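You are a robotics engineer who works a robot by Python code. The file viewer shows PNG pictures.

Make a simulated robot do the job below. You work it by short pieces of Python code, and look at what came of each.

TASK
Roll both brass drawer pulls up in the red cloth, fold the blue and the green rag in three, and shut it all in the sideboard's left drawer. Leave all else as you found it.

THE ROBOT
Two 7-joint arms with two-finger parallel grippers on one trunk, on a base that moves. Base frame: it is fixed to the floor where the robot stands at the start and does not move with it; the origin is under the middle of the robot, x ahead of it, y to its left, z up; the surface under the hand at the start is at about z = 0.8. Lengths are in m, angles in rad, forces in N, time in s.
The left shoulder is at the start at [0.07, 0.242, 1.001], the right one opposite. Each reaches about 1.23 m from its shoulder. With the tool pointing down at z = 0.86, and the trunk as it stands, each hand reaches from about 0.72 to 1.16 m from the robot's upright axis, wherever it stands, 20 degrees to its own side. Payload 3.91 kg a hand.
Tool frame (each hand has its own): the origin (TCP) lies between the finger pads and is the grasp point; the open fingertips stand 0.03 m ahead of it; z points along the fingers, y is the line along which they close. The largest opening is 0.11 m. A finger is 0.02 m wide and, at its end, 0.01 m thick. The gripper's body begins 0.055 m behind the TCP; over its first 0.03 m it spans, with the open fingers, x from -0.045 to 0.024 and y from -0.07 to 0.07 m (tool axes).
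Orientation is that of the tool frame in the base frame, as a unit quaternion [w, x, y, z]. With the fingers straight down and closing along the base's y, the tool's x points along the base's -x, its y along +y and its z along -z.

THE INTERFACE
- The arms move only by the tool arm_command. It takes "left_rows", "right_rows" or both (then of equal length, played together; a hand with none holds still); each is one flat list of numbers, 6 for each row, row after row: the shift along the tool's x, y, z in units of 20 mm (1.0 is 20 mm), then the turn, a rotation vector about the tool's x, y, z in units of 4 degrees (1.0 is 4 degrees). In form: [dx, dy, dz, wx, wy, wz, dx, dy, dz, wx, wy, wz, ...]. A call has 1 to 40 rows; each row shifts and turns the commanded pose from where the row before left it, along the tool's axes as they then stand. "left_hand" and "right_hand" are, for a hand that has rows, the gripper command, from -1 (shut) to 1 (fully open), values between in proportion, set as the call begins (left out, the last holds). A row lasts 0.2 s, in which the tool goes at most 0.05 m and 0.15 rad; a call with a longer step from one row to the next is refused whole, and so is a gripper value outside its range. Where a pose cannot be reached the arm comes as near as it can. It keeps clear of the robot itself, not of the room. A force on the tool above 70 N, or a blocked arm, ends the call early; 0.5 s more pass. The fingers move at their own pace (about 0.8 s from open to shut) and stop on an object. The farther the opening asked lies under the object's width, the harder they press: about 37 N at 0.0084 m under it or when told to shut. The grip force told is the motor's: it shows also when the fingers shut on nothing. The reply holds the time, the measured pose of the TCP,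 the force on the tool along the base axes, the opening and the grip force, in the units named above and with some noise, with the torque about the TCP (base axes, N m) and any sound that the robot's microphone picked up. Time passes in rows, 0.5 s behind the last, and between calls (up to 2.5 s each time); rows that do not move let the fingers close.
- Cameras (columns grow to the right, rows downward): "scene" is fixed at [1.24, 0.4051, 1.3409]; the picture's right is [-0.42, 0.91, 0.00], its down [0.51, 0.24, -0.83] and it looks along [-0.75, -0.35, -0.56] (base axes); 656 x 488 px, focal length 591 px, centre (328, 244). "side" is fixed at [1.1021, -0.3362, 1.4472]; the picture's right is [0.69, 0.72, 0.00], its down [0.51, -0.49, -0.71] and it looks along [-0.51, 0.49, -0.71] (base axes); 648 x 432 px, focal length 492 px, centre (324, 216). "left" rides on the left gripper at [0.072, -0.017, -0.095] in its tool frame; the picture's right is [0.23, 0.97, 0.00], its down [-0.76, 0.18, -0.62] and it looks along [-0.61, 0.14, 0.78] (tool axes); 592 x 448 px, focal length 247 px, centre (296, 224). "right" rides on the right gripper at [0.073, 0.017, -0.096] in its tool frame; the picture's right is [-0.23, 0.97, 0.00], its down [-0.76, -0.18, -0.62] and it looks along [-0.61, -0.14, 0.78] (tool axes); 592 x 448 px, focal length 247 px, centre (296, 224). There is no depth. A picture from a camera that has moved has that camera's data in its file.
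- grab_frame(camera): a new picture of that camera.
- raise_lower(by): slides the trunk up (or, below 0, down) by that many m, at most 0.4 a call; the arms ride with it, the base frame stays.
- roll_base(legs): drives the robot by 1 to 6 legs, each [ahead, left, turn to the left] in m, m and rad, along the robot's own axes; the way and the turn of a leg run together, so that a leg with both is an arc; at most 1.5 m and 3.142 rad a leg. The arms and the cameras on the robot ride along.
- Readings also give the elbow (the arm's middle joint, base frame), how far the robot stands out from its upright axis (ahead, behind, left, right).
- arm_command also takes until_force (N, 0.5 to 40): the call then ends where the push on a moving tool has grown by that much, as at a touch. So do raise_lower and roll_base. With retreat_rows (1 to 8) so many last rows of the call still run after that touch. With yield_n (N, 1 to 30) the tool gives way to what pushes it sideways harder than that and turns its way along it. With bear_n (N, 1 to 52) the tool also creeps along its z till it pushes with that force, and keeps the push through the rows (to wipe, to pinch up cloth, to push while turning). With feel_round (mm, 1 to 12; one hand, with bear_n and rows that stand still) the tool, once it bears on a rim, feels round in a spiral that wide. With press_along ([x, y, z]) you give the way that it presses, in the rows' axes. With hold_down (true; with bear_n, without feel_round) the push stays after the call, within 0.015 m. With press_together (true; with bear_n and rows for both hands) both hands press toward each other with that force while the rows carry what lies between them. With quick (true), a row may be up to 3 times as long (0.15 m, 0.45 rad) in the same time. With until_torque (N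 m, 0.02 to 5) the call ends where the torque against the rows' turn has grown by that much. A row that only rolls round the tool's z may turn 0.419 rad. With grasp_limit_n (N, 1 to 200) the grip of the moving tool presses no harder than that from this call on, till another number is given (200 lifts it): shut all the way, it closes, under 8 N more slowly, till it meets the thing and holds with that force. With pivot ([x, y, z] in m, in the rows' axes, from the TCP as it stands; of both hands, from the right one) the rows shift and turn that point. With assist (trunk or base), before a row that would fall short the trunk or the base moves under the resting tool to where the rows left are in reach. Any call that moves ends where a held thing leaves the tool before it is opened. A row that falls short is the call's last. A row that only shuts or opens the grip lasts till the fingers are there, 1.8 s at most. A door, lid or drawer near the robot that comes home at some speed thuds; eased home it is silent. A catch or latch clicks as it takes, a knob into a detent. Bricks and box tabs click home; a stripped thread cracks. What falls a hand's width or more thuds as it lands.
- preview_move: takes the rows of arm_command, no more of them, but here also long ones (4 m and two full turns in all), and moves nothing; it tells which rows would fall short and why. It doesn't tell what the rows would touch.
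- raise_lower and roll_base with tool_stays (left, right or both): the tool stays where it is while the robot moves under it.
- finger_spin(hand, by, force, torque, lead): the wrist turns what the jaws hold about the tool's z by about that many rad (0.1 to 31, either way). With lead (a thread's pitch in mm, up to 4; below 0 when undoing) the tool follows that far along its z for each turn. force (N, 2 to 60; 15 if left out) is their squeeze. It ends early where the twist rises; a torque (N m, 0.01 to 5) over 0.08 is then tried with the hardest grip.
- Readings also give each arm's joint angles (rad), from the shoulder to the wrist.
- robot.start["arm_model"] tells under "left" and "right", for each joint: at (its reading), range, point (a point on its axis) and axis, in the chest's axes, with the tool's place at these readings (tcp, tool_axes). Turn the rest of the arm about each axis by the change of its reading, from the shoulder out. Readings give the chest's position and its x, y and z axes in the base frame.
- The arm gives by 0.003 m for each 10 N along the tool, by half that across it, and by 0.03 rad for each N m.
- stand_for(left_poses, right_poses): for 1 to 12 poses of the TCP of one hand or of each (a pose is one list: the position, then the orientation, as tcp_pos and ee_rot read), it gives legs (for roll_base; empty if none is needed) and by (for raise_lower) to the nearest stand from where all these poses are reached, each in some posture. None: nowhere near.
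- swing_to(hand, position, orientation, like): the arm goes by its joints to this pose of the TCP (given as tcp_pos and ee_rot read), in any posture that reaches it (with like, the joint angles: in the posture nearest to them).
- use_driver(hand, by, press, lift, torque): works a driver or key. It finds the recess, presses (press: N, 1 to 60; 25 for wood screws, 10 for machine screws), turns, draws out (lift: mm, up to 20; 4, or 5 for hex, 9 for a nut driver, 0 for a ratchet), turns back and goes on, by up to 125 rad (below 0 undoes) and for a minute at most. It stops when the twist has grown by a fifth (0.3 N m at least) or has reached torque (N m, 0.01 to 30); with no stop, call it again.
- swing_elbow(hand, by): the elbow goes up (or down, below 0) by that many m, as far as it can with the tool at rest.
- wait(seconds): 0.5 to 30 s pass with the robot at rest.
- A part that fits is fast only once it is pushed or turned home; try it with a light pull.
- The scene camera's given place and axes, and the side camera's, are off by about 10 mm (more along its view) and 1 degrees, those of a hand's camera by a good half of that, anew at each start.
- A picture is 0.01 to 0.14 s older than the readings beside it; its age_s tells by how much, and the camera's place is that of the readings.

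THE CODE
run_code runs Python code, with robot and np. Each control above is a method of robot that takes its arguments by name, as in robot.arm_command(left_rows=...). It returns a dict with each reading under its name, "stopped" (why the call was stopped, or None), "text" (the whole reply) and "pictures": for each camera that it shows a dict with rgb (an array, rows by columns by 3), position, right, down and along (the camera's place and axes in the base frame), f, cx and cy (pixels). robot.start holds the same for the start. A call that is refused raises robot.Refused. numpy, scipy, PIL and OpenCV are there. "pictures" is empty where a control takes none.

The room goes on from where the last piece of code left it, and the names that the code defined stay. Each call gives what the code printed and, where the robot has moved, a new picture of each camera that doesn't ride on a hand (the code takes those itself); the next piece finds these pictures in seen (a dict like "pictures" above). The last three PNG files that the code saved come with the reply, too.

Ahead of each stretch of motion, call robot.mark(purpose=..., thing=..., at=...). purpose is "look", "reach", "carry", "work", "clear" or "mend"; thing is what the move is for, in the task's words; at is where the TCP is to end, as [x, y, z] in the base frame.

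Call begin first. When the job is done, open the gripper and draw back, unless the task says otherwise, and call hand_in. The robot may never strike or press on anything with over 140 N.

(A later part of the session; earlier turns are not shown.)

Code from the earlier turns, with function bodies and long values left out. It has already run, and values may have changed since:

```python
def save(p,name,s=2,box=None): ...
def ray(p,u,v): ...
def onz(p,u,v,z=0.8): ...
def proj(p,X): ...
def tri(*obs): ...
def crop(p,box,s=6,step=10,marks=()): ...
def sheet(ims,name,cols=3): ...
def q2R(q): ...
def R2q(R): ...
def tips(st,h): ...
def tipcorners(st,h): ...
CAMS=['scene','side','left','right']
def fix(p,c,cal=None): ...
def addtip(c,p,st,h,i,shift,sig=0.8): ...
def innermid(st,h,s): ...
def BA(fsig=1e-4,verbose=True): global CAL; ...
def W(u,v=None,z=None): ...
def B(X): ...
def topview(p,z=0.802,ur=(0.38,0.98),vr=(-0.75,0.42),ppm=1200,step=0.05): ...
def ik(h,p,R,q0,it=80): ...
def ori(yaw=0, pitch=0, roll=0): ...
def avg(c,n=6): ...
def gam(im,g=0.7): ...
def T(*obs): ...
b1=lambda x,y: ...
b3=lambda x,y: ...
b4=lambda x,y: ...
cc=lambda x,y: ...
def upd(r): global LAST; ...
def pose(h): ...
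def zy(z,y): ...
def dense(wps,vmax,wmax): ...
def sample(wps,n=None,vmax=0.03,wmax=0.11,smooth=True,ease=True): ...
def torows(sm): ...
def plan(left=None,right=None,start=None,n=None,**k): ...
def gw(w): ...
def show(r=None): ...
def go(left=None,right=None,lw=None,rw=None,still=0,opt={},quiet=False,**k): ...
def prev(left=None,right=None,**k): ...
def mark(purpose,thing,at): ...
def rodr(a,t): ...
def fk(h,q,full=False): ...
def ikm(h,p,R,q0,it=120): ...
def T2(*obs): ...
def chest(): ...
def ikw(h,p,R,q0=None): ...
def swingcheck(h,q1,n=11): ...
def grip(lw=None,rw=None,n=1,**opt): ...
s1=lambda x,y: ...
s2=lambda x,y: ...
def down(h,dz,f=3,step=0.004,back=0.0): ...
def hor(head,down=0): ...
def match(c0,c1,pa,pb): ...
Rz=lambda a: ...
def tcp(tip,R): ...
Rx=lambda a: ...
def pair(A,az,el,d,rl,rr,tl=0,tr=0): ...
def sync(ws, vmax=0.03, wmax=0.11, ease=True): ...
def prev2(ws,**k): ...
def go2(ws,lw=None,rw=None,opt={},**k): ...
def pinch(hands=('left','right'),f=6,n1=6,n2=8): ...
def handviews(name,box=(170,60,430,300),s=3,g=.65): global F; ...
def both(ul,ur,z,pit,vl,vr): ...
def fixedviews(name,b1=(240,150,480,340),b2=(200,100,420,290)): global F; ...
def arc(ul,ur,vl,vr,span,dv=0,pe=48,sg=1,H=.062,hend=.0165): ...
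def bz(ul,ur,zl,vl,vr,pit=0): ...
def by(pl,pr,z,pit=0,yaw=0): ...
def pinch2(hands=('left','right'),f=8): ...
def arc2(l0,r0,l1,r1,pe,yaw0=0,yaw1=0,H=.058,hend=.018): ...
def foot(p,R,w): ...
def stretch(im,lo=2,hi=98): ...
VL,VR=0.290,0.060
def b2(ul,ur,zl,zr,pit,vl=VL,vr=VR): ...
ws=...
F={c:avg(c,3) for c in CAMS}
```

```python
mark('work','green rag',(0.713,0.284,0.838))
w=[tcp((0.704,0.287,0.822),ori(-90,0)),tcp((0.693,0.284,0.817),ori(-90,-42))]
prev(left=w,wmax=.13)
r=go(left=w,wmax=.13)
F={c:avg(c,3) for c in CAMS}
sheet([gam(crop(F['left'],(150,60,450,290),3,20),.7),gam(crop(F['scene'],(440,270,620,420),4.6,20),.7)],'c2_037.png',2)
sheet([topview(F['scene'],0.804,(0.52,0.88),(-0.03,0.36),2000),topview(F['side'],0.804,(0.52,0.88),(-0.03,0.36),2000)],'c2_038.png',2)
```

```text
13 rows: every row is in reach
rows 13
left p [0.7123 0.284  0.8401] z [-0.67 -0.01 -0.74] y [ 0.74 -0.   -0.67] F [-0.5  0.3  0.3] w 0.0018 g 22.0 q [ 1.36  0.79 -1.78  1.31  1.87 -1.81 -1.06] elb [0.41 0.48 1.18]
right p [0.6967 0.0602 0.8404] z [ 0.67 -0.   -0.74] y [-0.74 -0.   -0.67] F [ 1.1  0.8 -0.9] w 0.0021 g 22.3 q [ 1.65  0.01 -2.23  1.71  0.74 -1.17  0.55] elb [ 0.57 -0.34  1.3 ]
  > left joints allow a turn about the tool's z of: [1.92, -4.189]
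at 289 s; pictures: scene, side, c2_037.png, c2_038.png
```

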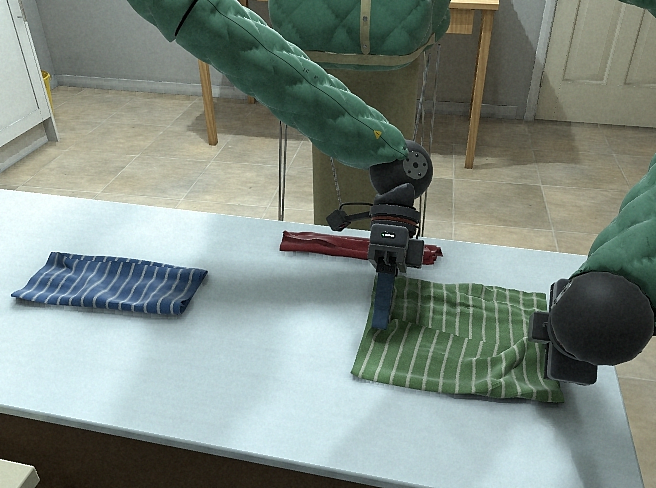

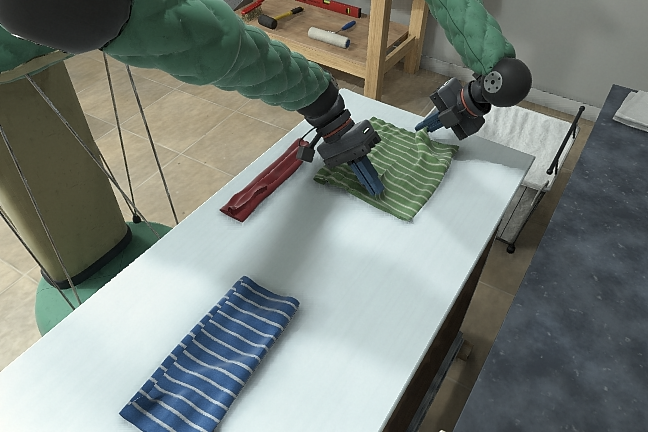

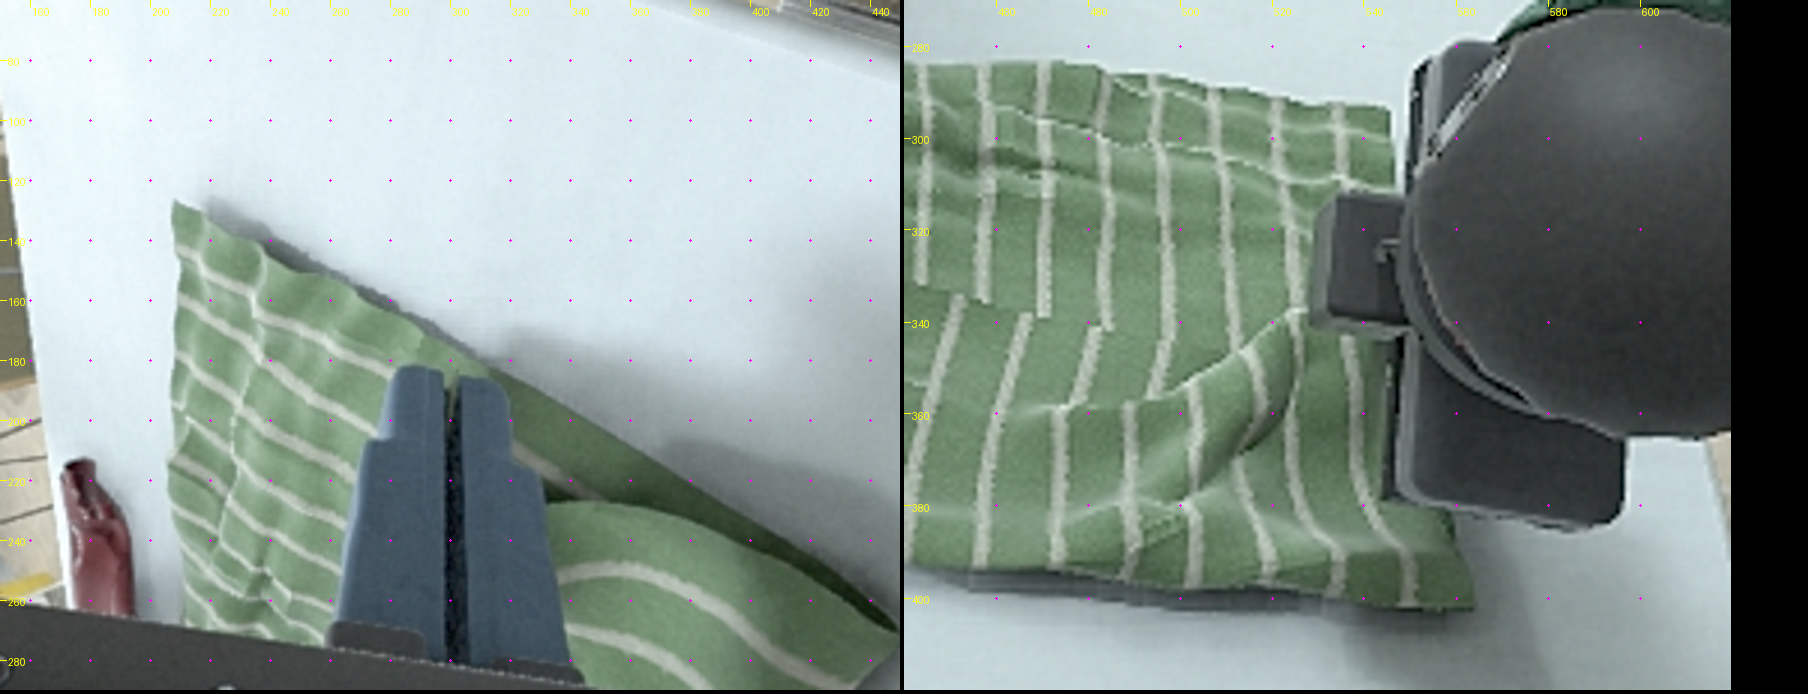

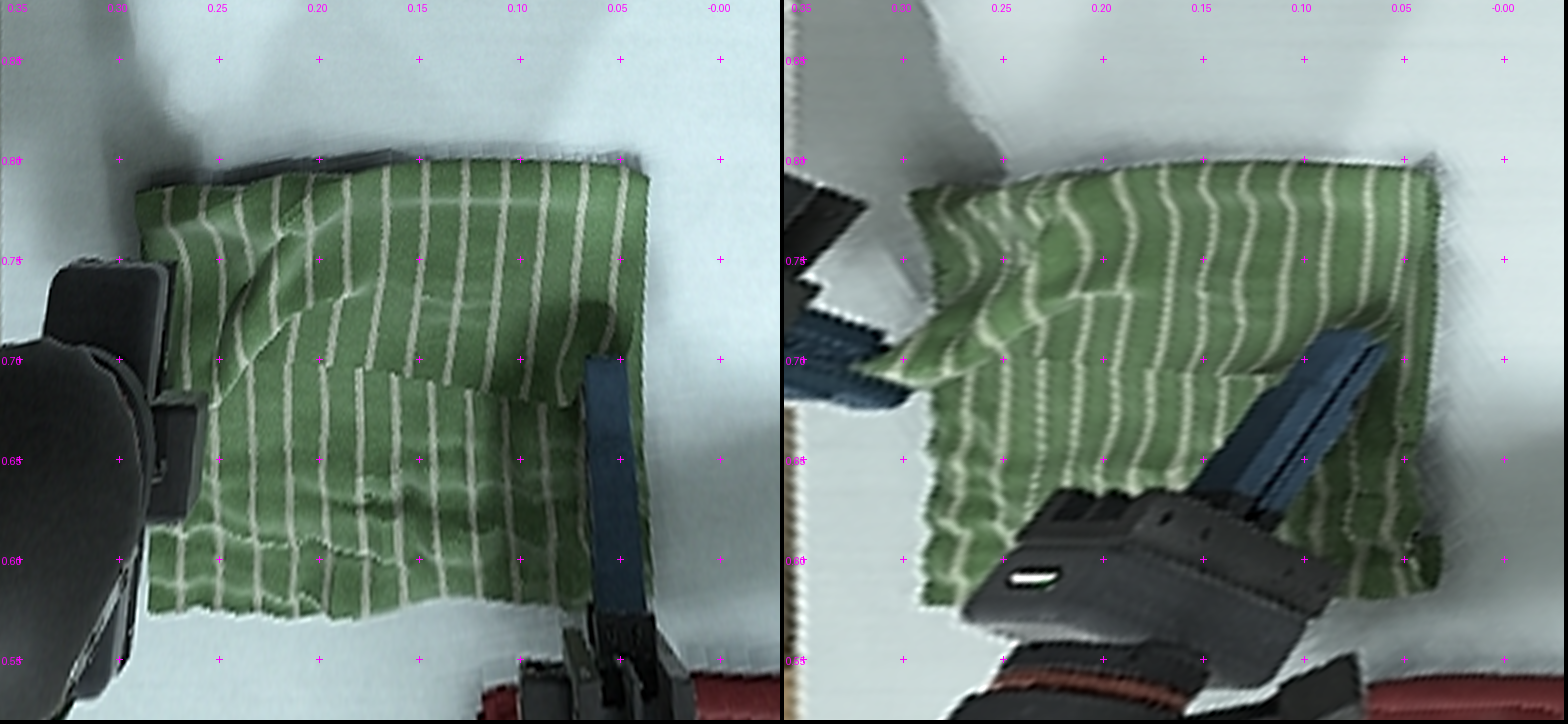

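```python
mark('work','green rag',(0.694,0.292,0.838))
r=go(left=[tcp((0.677,0.281,0.816),Rz(28)@ori(-90,-44))],wmax=.13,vmax=.008,quiet=True)
F={c:avg(c,2) for c in CAMS}
A=topview(F['side'],0.804,(0.52,0.88),(-0.03,0.36),1600)
mark('clear','green rag',(0.63,0.27,0.89))
r=grip(0.02,0.02,n=2,grasp_limit_n=200)
Rl=Rz(28)@ori(-90,-44)
ws=[(tcp((0.682,0.305,0.838),Rl),tcp((0.702,0.056,0.842),ori(90,40))),
    (tcp((0.665,0.295,0.875),Rz(14)@ori(-90,-22)),tcp((0.665,0.056,0.872),ori(90,20))),
    b2(0.605,0.612,0.855,0.855,0,0.268,0.056)]
r=go2(ws,vmax=.03,wmax=.14,lw=0.04,rw=0.04) if False else None
r=go2(ws[:1],vmax=.02)
r=go2(ws[1:],vmax=.03,wmax=.14,lw=0.04,rw=0.04)
F={c:avg(c,3) for c in CAMS}
sheet([A,topview(F['scene'],0.804,(0.52,0.88),(-0.03,0.36),1600),topview(F['side'],0.804,(0.52,0.88),(-0.03,0.36),1600)],'c2_039.png',3)
sheet([gam(crop(F['left'],(230,100,530,300),3,20),.7),gam(crop(F['right'],(80,100,380,300),3,20),.7)],'c2_040.png',2)
```

```text
left p [0.6956 0.291  0.8374] z [-0.62 -0.32 -0.72] y [ 0.63  0.34 -0.7 ] F [-0.7  0.3  0.3] w 0.0199 g 0.1 q [ 1.3   0.89 -1.71  1.33  2.08 -1.68 -0.71] elb [0.37 0.52 1.17]
right p [0.6971 0.0602 0.8397] z [ 0.67 -0.   -0.74] y [-0.74 -0.   -0.67] F [ 1.   0.8 -0.9] w 0.0199 g 0.0 q [ 1.65  0.01 -2.23  1.71  0.74 -1.17  0.55] elb [ 0.57 -0.34  1.3 ]
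  > left joints allow a turn about the tool's z of: [2.269, -4.014]
  > right joints allow a turn about the tool's z of: [3.84, -3.84]
rows 2
left p [0.7001 0.3142 0.8602] z [-0.61 -0.33 -0.72] y [ 0.64  0.34 -0.69] F [-0.7  0.2  0.1] w 0.0199 g 0.2 q [ 1.32  0.92 -1.7   1.32  2.08 -1.71 -0.72] elb [0.36 0.53 1.18]
right p [0.6824 0.0565 0.8657] z [ 0.65  0.   -0.76] y [-0.76  0.   -0.65] F [ 1.2  0.7 -0.8] w 0.0199 g 0.0 q [ 1.68  0.04 -2.2   1.77  0.78 -1.17  0.54] elb [ 0.56 -0.35  1.32]
  > left joints allow a turn about the tool's z of: [2.269, -4.014]
  > right joints allow a turn about the tool's z of: [3.84, -3.84]
rows 8
left p [0.6045 0.2687 0.8849] z [-0.  0. -1.] y [ 1. -0. -0.] F [-0.2  0.2 -0.2] w 0.0399 g 0.1 q [ 1.42  1.17 -1.77  2.01  1.35 -1.29 -0.7 ] elb [0.26 0.61 1.23]
right p [0.6119 0.0563 0.8848] z [-0.  0. -1.] y [-1.  0.  0.] F [-0.   0.3 -0.2] w 0.0399 g 0.0 q [ 1.64  0.13 -2.02  1.71  1.57 -1.13  0.  ] elb [ 0.56 -0.4   1.3 ]
  > left joints allow a turn about the tool's z of: [2.269, -3.665]
  > right joints allow a turn about the tool's z of: [2.967, -2.967]
at 295 s; pictures: scene, side, c2_039.png, c2_040.png
```

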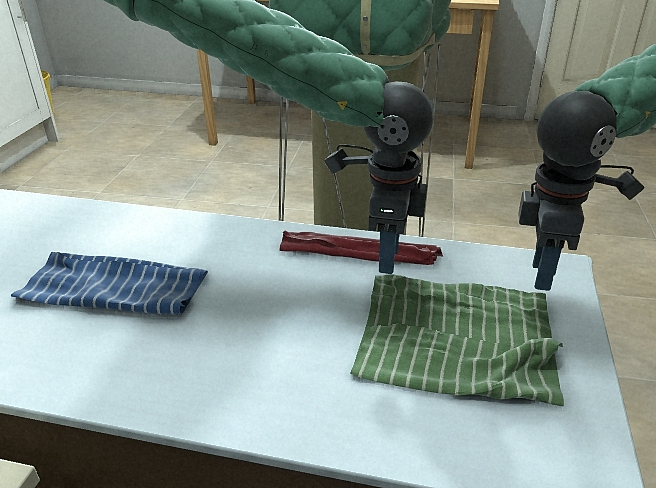

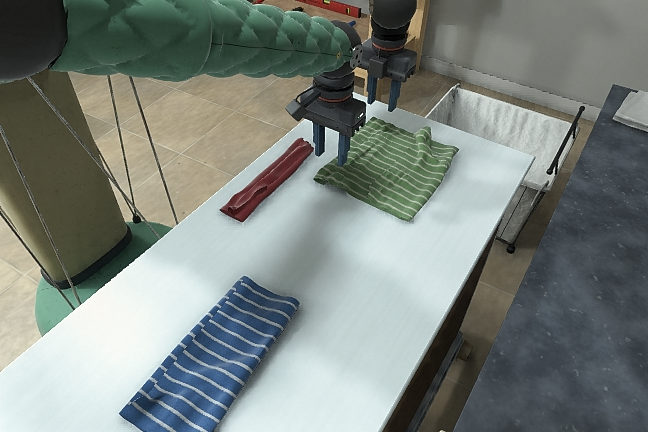

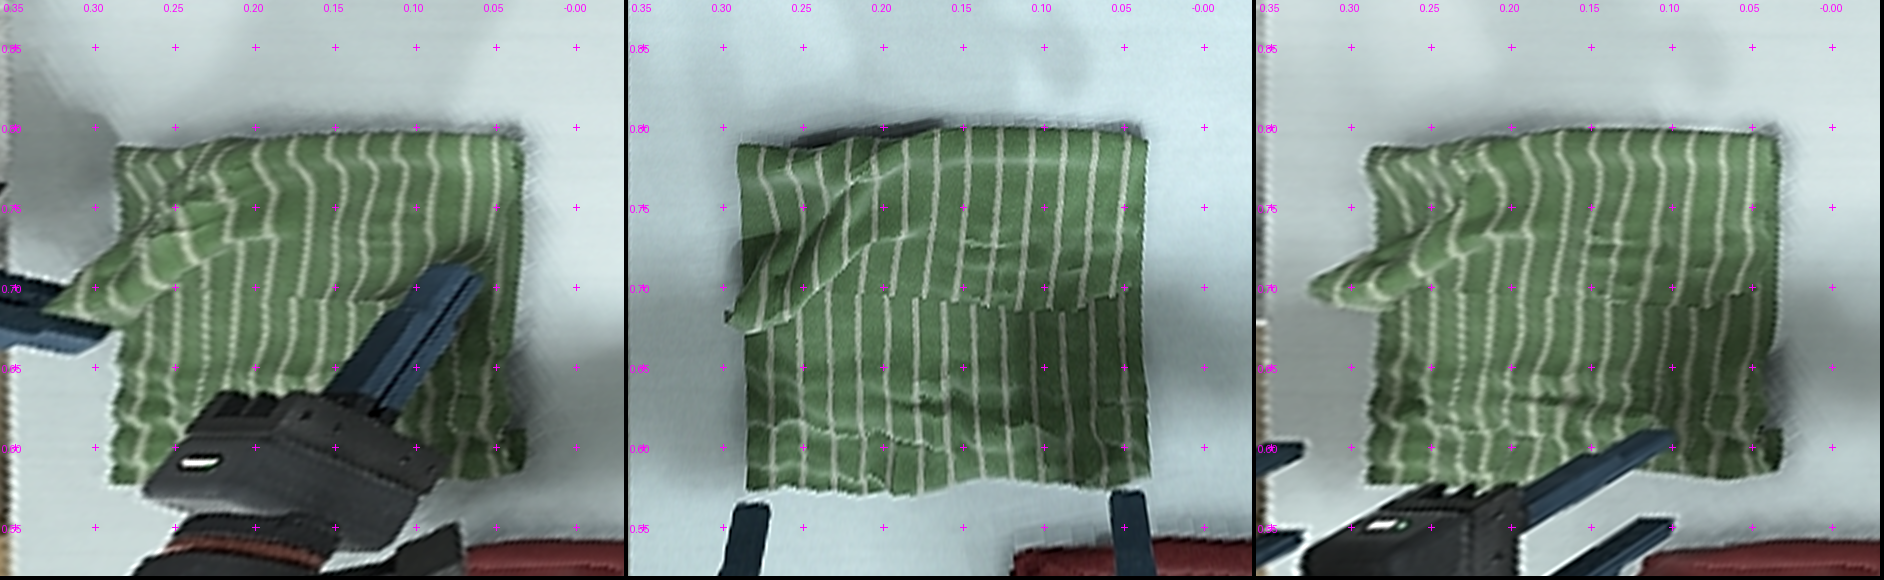

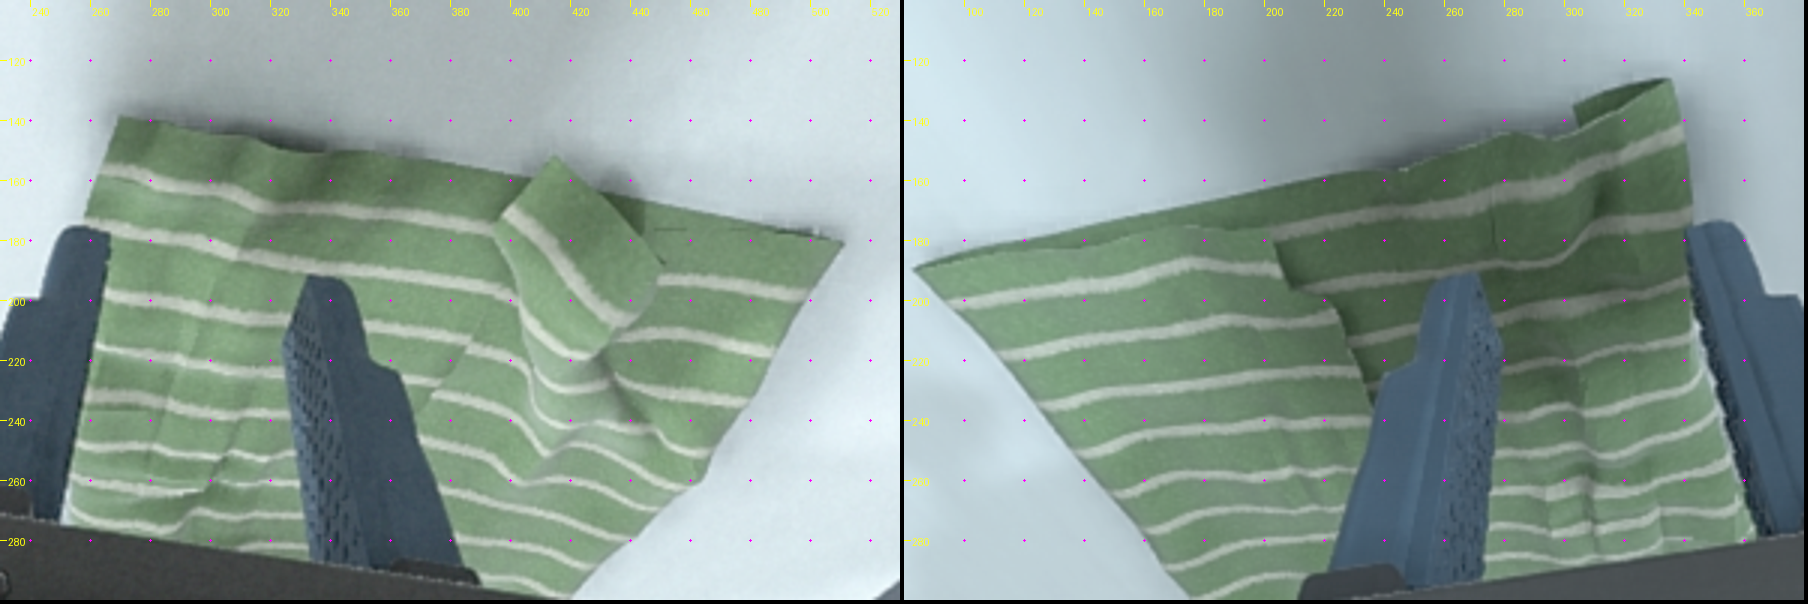

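```python
F={c:avg(c,8) for c in CAMS}
sheet([stretch(crop(F['left'],(245,125,345,215),7,10),1,99),stretch(crop(F['right'],(265,115,365,205),7,10),1,99),stretch(crop(F['scene'],(490,275,570,335),9,10),1,99),stretch(crop(F['side'],(305,145,365,200),11,10),1,99)],'c2_041.png',2)
print('L corner',T(('left',270,138.5),('scene',545.5,293.5)))
print('R corner',T(('right',335.5,126),('scene',376,276)))
print('ridge tip',T(('left',415,152),('scene',563,345)))
```

```text
L corner (array([0.5802, 0.2845, 0.8091]), [0.0001, 0.0001])
R corner (array([0.5856, 0.0348, 0.8055]), [0.0002, 0.0002])
ridge tip (array([0.6876, 0.2988, 0.809 ]), [0.0002, 0.0002])
at 295 s; pictures: c2_041.png
```

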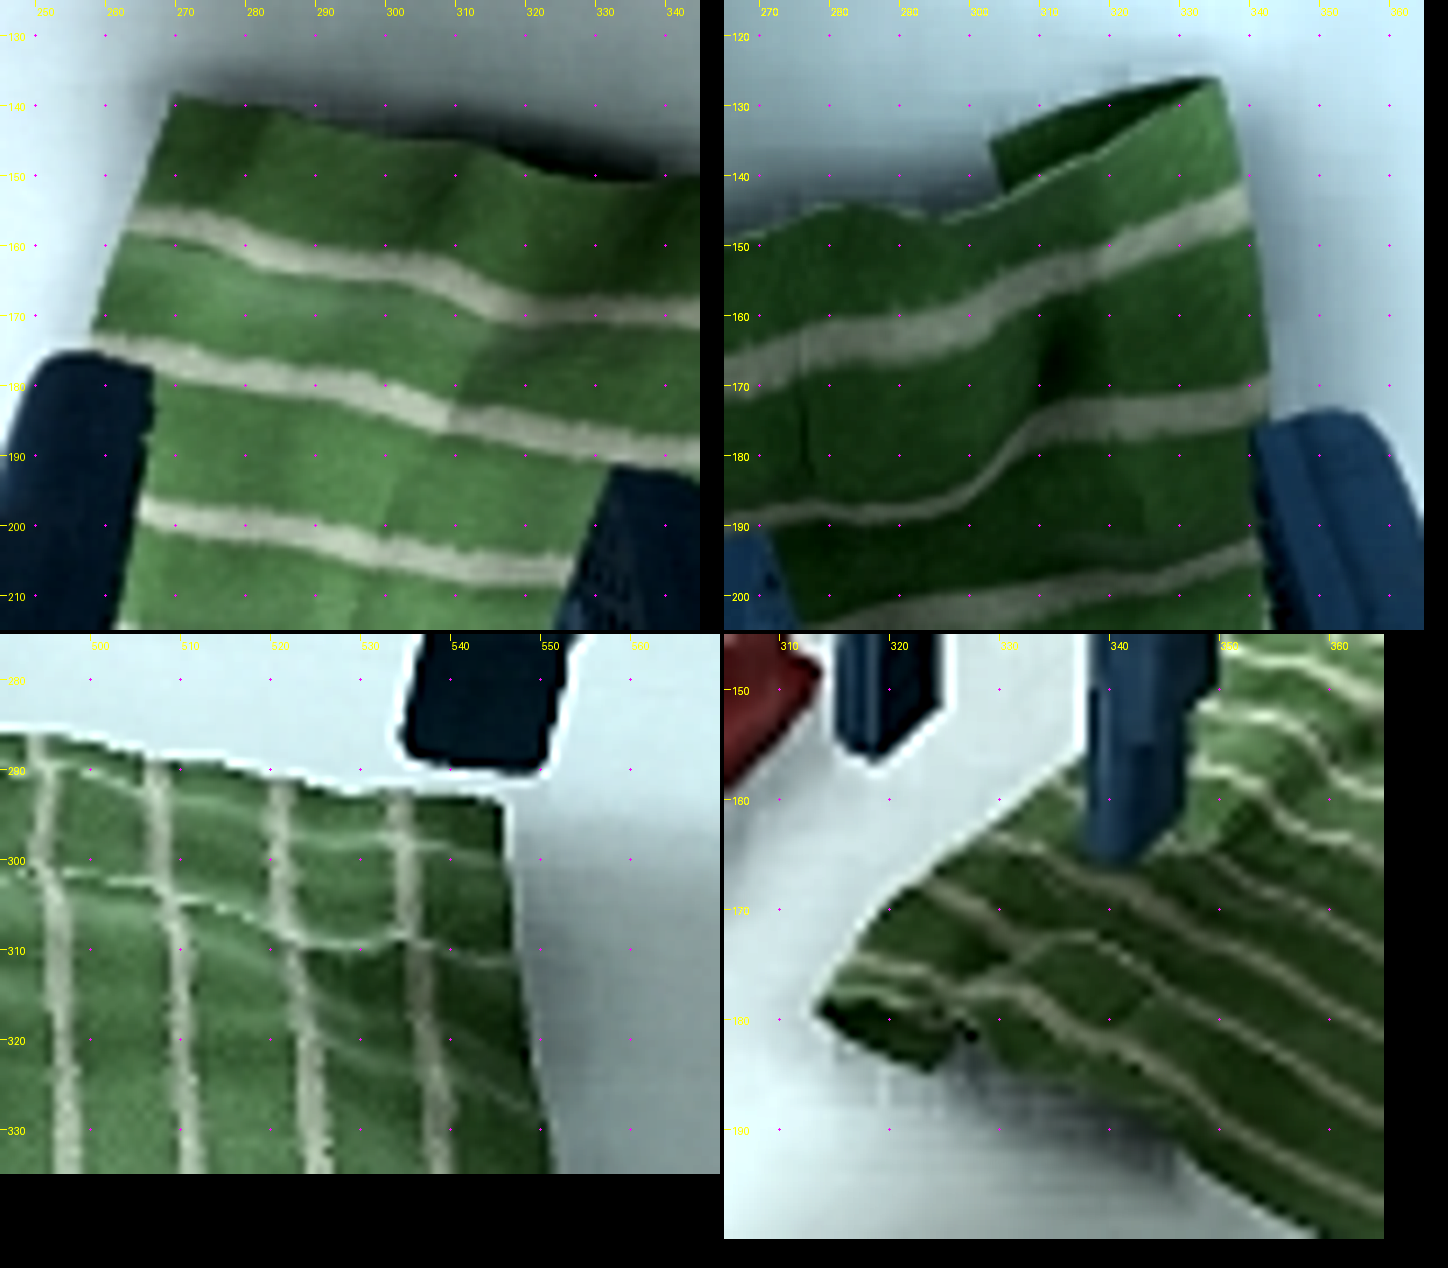

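```python
mark('reach','green rag',(0.595,0.265,0.832))
r=go2([b2(0.596,0.600,0.83,0.83,0,0.266,0.060),b2(0.595,0.599,0.805,0.8055,0,0.265,0.060)],vmax=.014)
A=[gam(crop(avg(c,1),(220,130,400,280),3,20),.7) for c in('left','right')]
pinch2()
F={c:avg(c,2) for c in CAMS}
sheet(A+[gam(crop(F[c],(220,130,400,280),3,20),.7) for c in('left','right')],'c2_042.png',2)
sheet([topview(F['scene'],0.804,(0.52,0.85),(-0.03,0.36),2000),topview(F['side'],0.804,(0.52,0.85),(-0.03,0.36),2000)],'c2_043.png',2)
```

```text
rows 5
left p [0.5955 0.265  0.8346] z [ 0.  0. -1.] y [ 1. -0.  0.] F [-0.6  0.4  0. ] w 0.0399 g 0.0 q [ 1.35  1.15 -1.79  1.99  1.29 -1.22 -0.68] elb [0.26 0.6  1.21]
right p [0.5992 0.0596 0.8358] z [-0.  0. -1.] y [-1.  0.  0.] F [ 0.1  0.2 -0.4] w 0.0399 g 0.0 q [ 1.58  0.11 -2.06  1.69  1.52 -1.09  0.03] elb [ 0.57 -0.39  1.27]
  > left joints allow a turn about the tool's z of: [2.269, -3.665]
  > right joints allow a turn about the tool's z of: [2.967, -2.967]
left p [0.5961 0.2652 0.8308] z [ 0.01 -0.01 -1.  ] y [ 1.   -0.01  0.01] F [1.3 0.3 6. ] w 0.0021 g 15.7 q [ 1.33  1.15 -1.78  1.98  1.28 -1.21 -0.68] elb [0.26 0.6  1.21]
right p [0.5996 0.0601 0.8316] z [-0. -0. -1.] y [-1.    0.01  0.  ] F [0.7 0.  8.6] w 0.0028 g 16.3 q [ 1.58  0.1  -2.06  1.68  1.51 -1.09  0.04] elb [ 0.57 -0.39  1.26]
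  > left joints allow a turn about the tool's z of: [2.269, -3.665]
  > right joints allow a turn about the tool's z of: [2.967, -2.967]
at 302 s; pictures: scene, side, c2_042.png, c2_043.png
```

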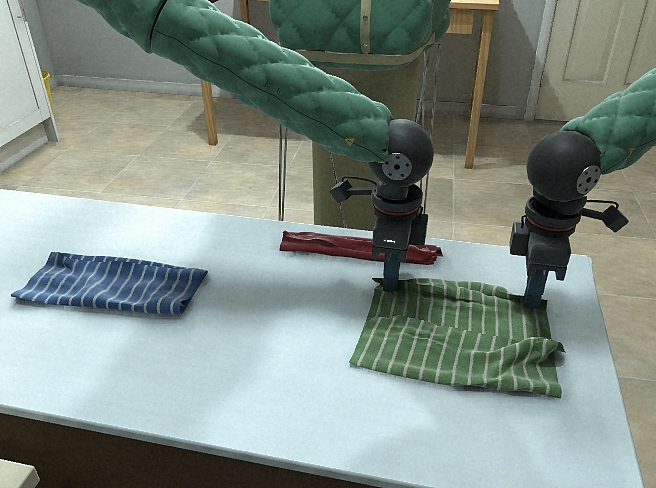

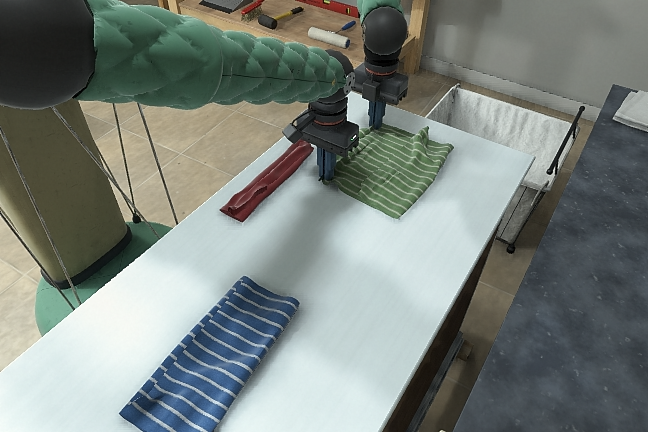

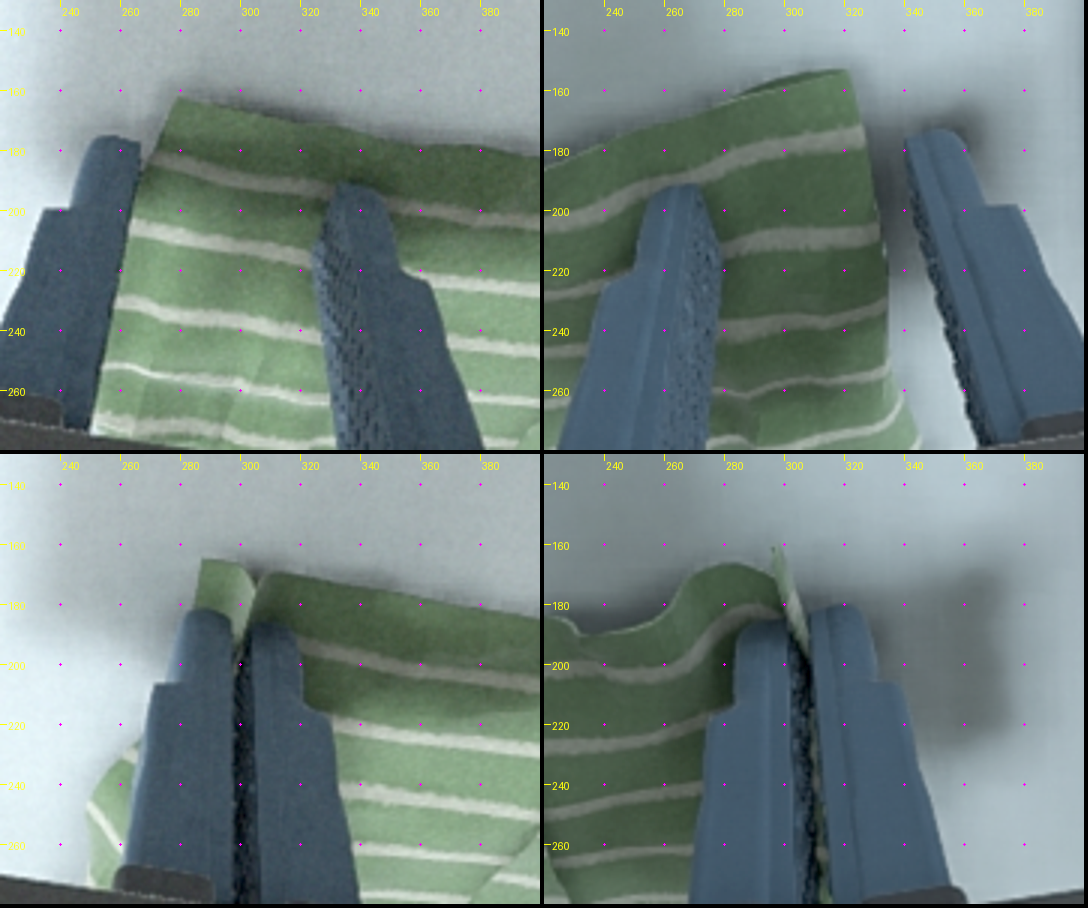

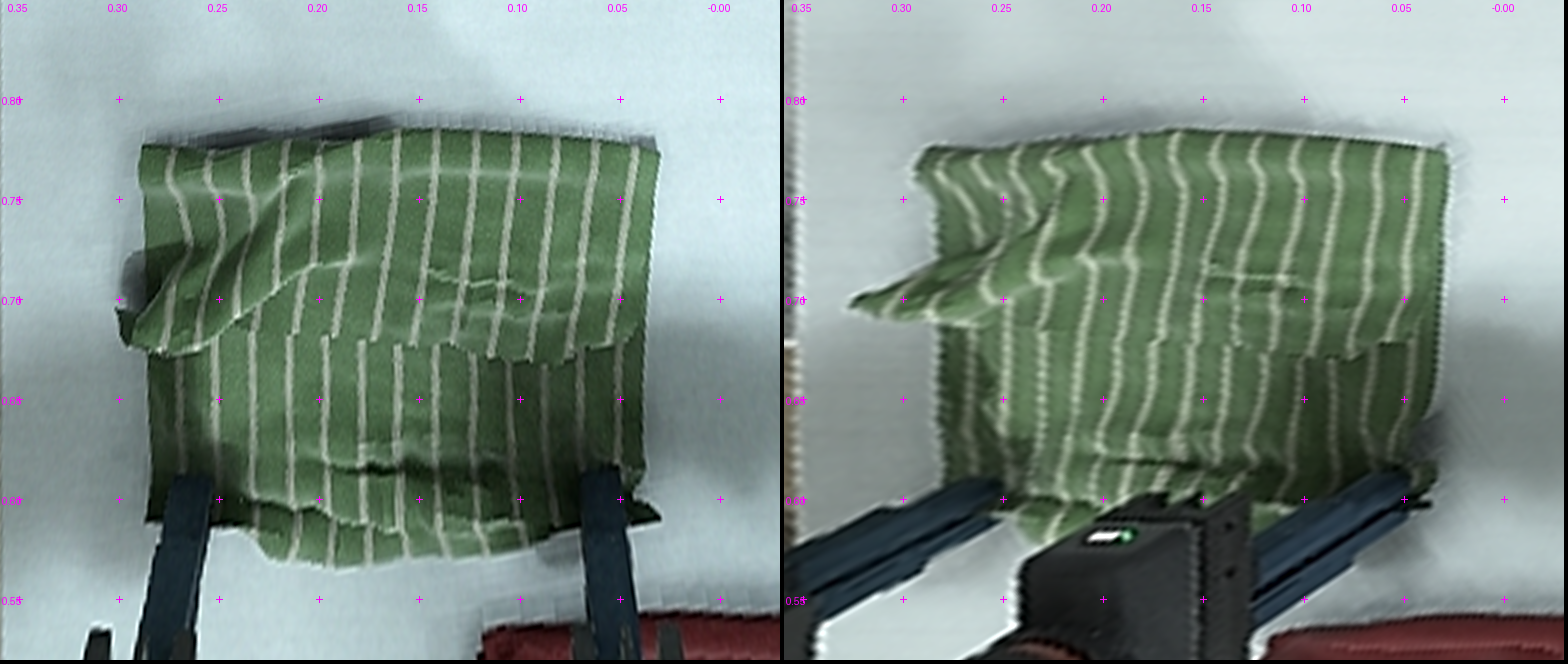

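```python
ws=arc2((0.596,0.265),(0.600,0.060),(0.728,0.267),(0.728,0.058),-47,H=.06,hend=.0195)
prev2(ws,vmax=.016)
mark('work','green rag',(0.75,0.267,0.84))
r=go2(ws,vmax=.016,opt=dict(grasp_limit_n=16))
F={c:avg(c,2) for c in CAMS}
sheet([gam(crop(F['left'],(160,60,440,290),3.2,20),.7),gam(crop(F['right'],(170,60,450,290),3.2,20),.7)],'c2_044.png',2)
sheet([topview(F['scene'],0.806,(0.58,0.85),(-0.03,0.36),2000),topview(F['side'],0.806,(0.58,0.85),(-0.03,0.36),2000)],'c2_045.png',2)
```

```text
14 rows; tip distance [0.205 0.209] every row is in reach
rows 14
left p [0.7495 0.267  0.8365] z [-0.73  0.01 -0.68] y [ 0.68  0.01 -0.73] F [-0.6  0.4 -0.1] w 0.0021 g 14.9 q [ 1.34  0.68 -1.78  1.13  1.9  -1.92 -1.11] elb [0.45 0.44 1.17]
right p [0.7491 0.0587 0.8373] z [-0.73  0.   -0.68] y [-0.68 -0.    0.73] F [ 0.6 -0.5  0.1] w 0.0028 g 16.4 q [ 1.33 -0.08 -1.82  0.75  2.18 -1.79 -0.74] elb [ 0.54 -0.28  1.14]
  > left joints allow a turn about the tool's z of: [1.745, -4.363]
  > right joints allow a turn about the tool's z of: [4.014, -2.269]
at 306 s; pictures: scene, side, c2_044.png, c2_045.png
```

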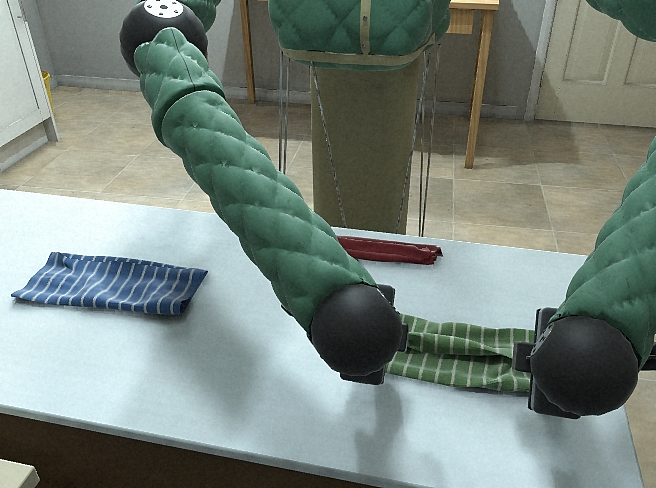

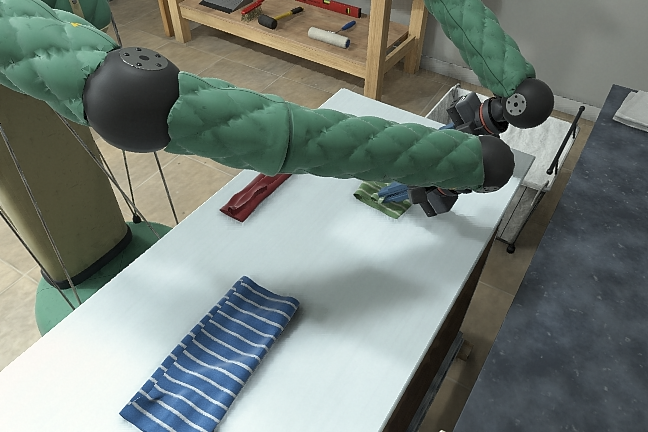

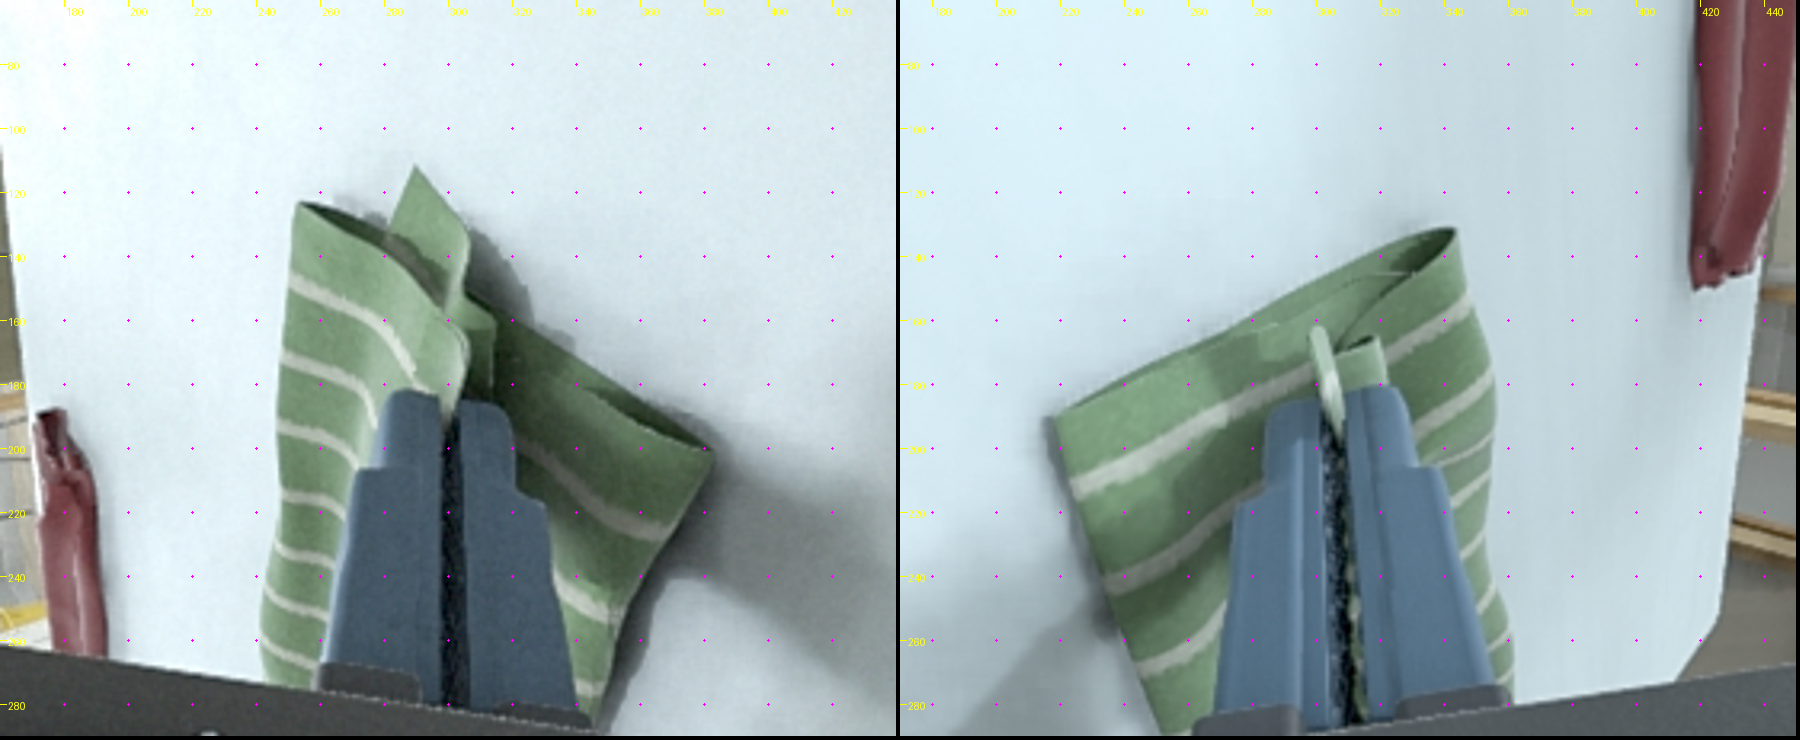

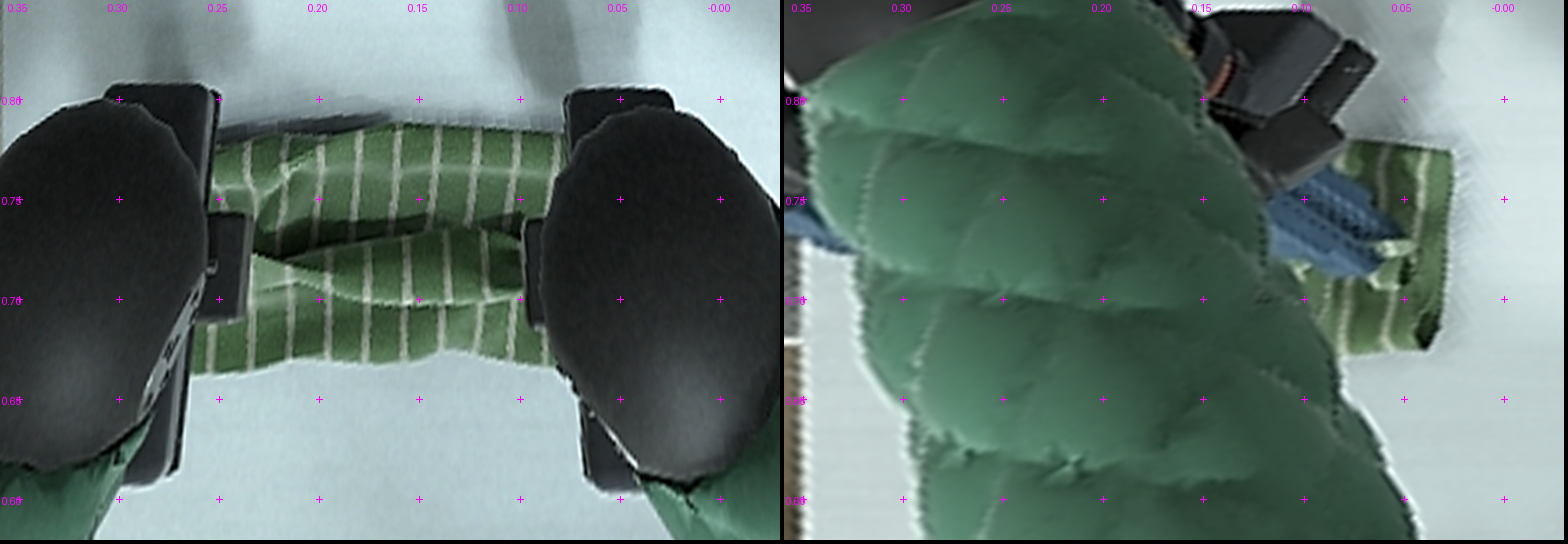

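```python
mark('clear','green rag',(0.70,0.24,0.885))
r=grip(0.018,0.018,n=2,grasp_limit_n=200)
ws=[b2(0.748,0.748,0.840,0.838,-44,0.267,0.058),b2(0.735,0.735,0.865,0.863,-22,0.258,0.066),b2(0.695,0.695,0.855,0.855,0,0.245,0.075)]
r=go2(ws,vmax=.025,wmax=.14)
F={c:avg(c,3) for c in CAMS}
sheet([gam(crop(F['left'],(200,80,440,290),3.7,20),.7),gam(crop(F['right'],(170,80,410,290),3.7,20),.7)],'c2_046.png',2)
sheet([topview(F['scene'],0.806,(0.6,0.85),(-0.03,0.36),2200),topview(F['side'],0.806,(0.6,0.85),(-0.03,0.36),2200)],'c2_047.png',2)
```

```text
left p [0.7494 0.2673 0.8364] z [-0.74  0.   -0.68] y [ 0.68  0.01 -0.74] F [-0.6  0.4  0.5] w 0.0182 g 0.1 q [ 1.34  0.68 -1.78  1.13  1.9  -1.92 -1.11] elb [0.45 0.44 1.17]
right p [0.7496 0.0586 0.8368] z [-0.73 -0.   -0.68] y [-0.68 -0.    0.73] F [ 0.5 -1.   1.8] w 0.0175 g 0.0 q [ 1.33 -0.09 -1.82  0.74  2.17 -1.8  -0.75] elb [ 0.54 -0.28  1.14]
  > left joints allow a turn about the tool's z of: [1.745, -4.363]
  > right joints allow a turn about the tool's z of: [4.014, -2.269]
rows 8
left p [0.6959 0.2449 0.8847] z [-0. -0. -1.] y [ 1.   -0.01 -0.  ] F [-0.6  0.5 -0.3] w 0.0182 g 0.1 q [ 1.42  1.02 -1.74  1.81  1.41 -1.29 -0.76] elb [0.33 0.56 1.23]
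right p [0.6944 0.0742 0.8836] z [-0. -0. -1.] y [-1. -0.  0.] F [ 0.3 -0.2 -0.3] w 0.0178 g 0.1 q [ 1.62  0.08 -2.01  1.49  1.65 -1.13 -0.18] elb [ 0.57 -0.37  1.29]
  > left joints allow a turn about the tool's z of: [2.094, -3.84]
  > right joints allow a turn about the tool's z of: [3.491, -2.793]
at 309 s; pictures: scene, side, c2_046.png, c2_047.png
```

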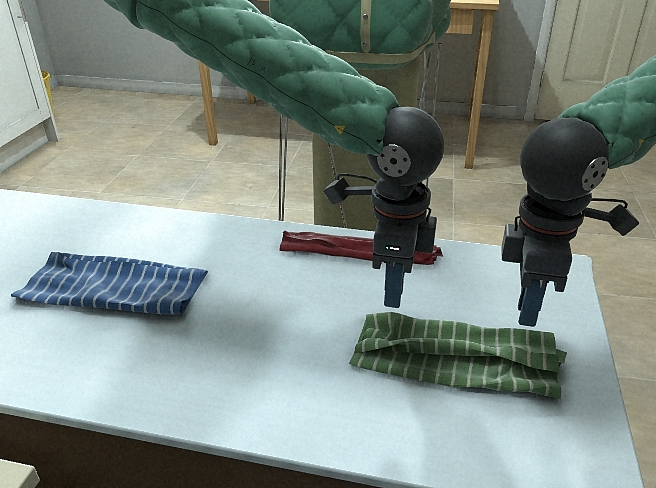

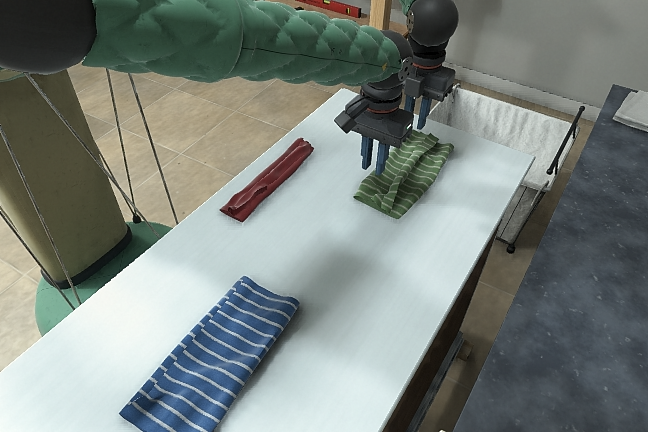

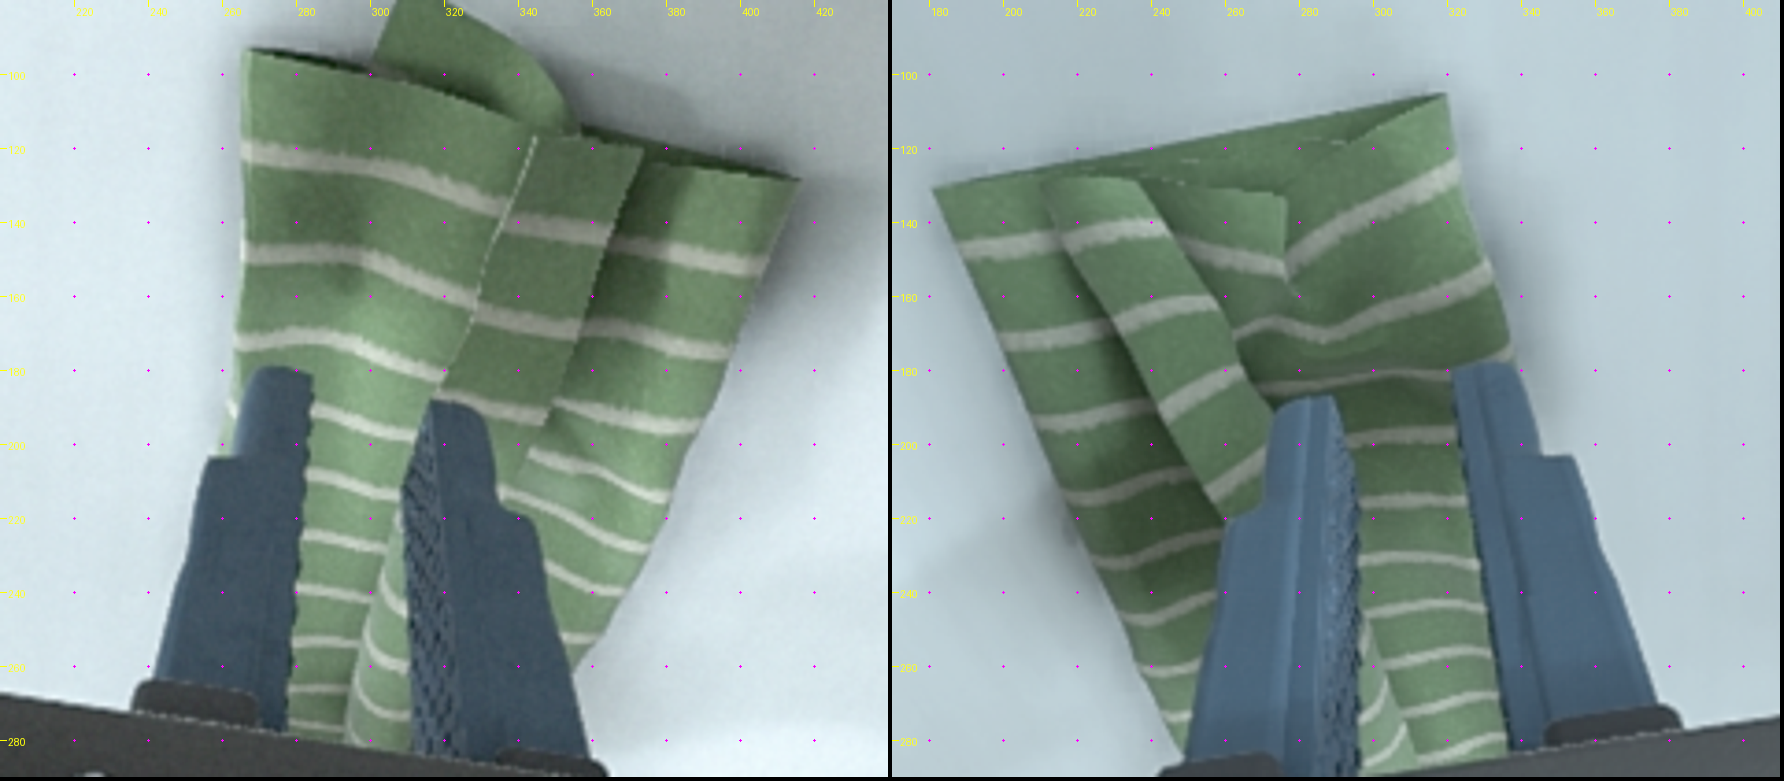

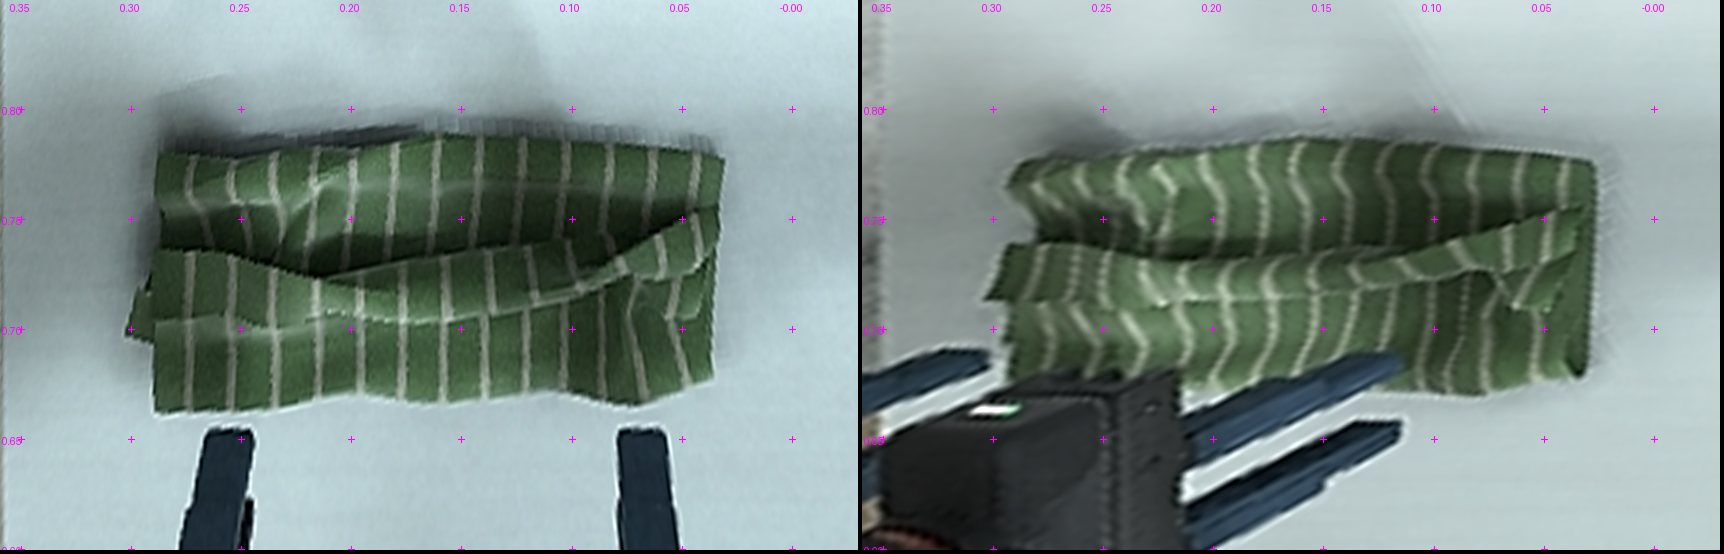

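```python
F={c:avg(c,8) for c in CAMS}
sheet([gam(crop(F['scene'],(340,300,580,410),6.5,10),.75)],'c2_048.png',1)
sheet([gam(crop(F['side'],(345,120,465,225),8,10),.75),gam(crop(F['right'],(195,95,345,230),6.2,10),.75)],'c2_049.png',2)
```

```text
at 309 s; pictures: c2_048.png, c2_049.png
```

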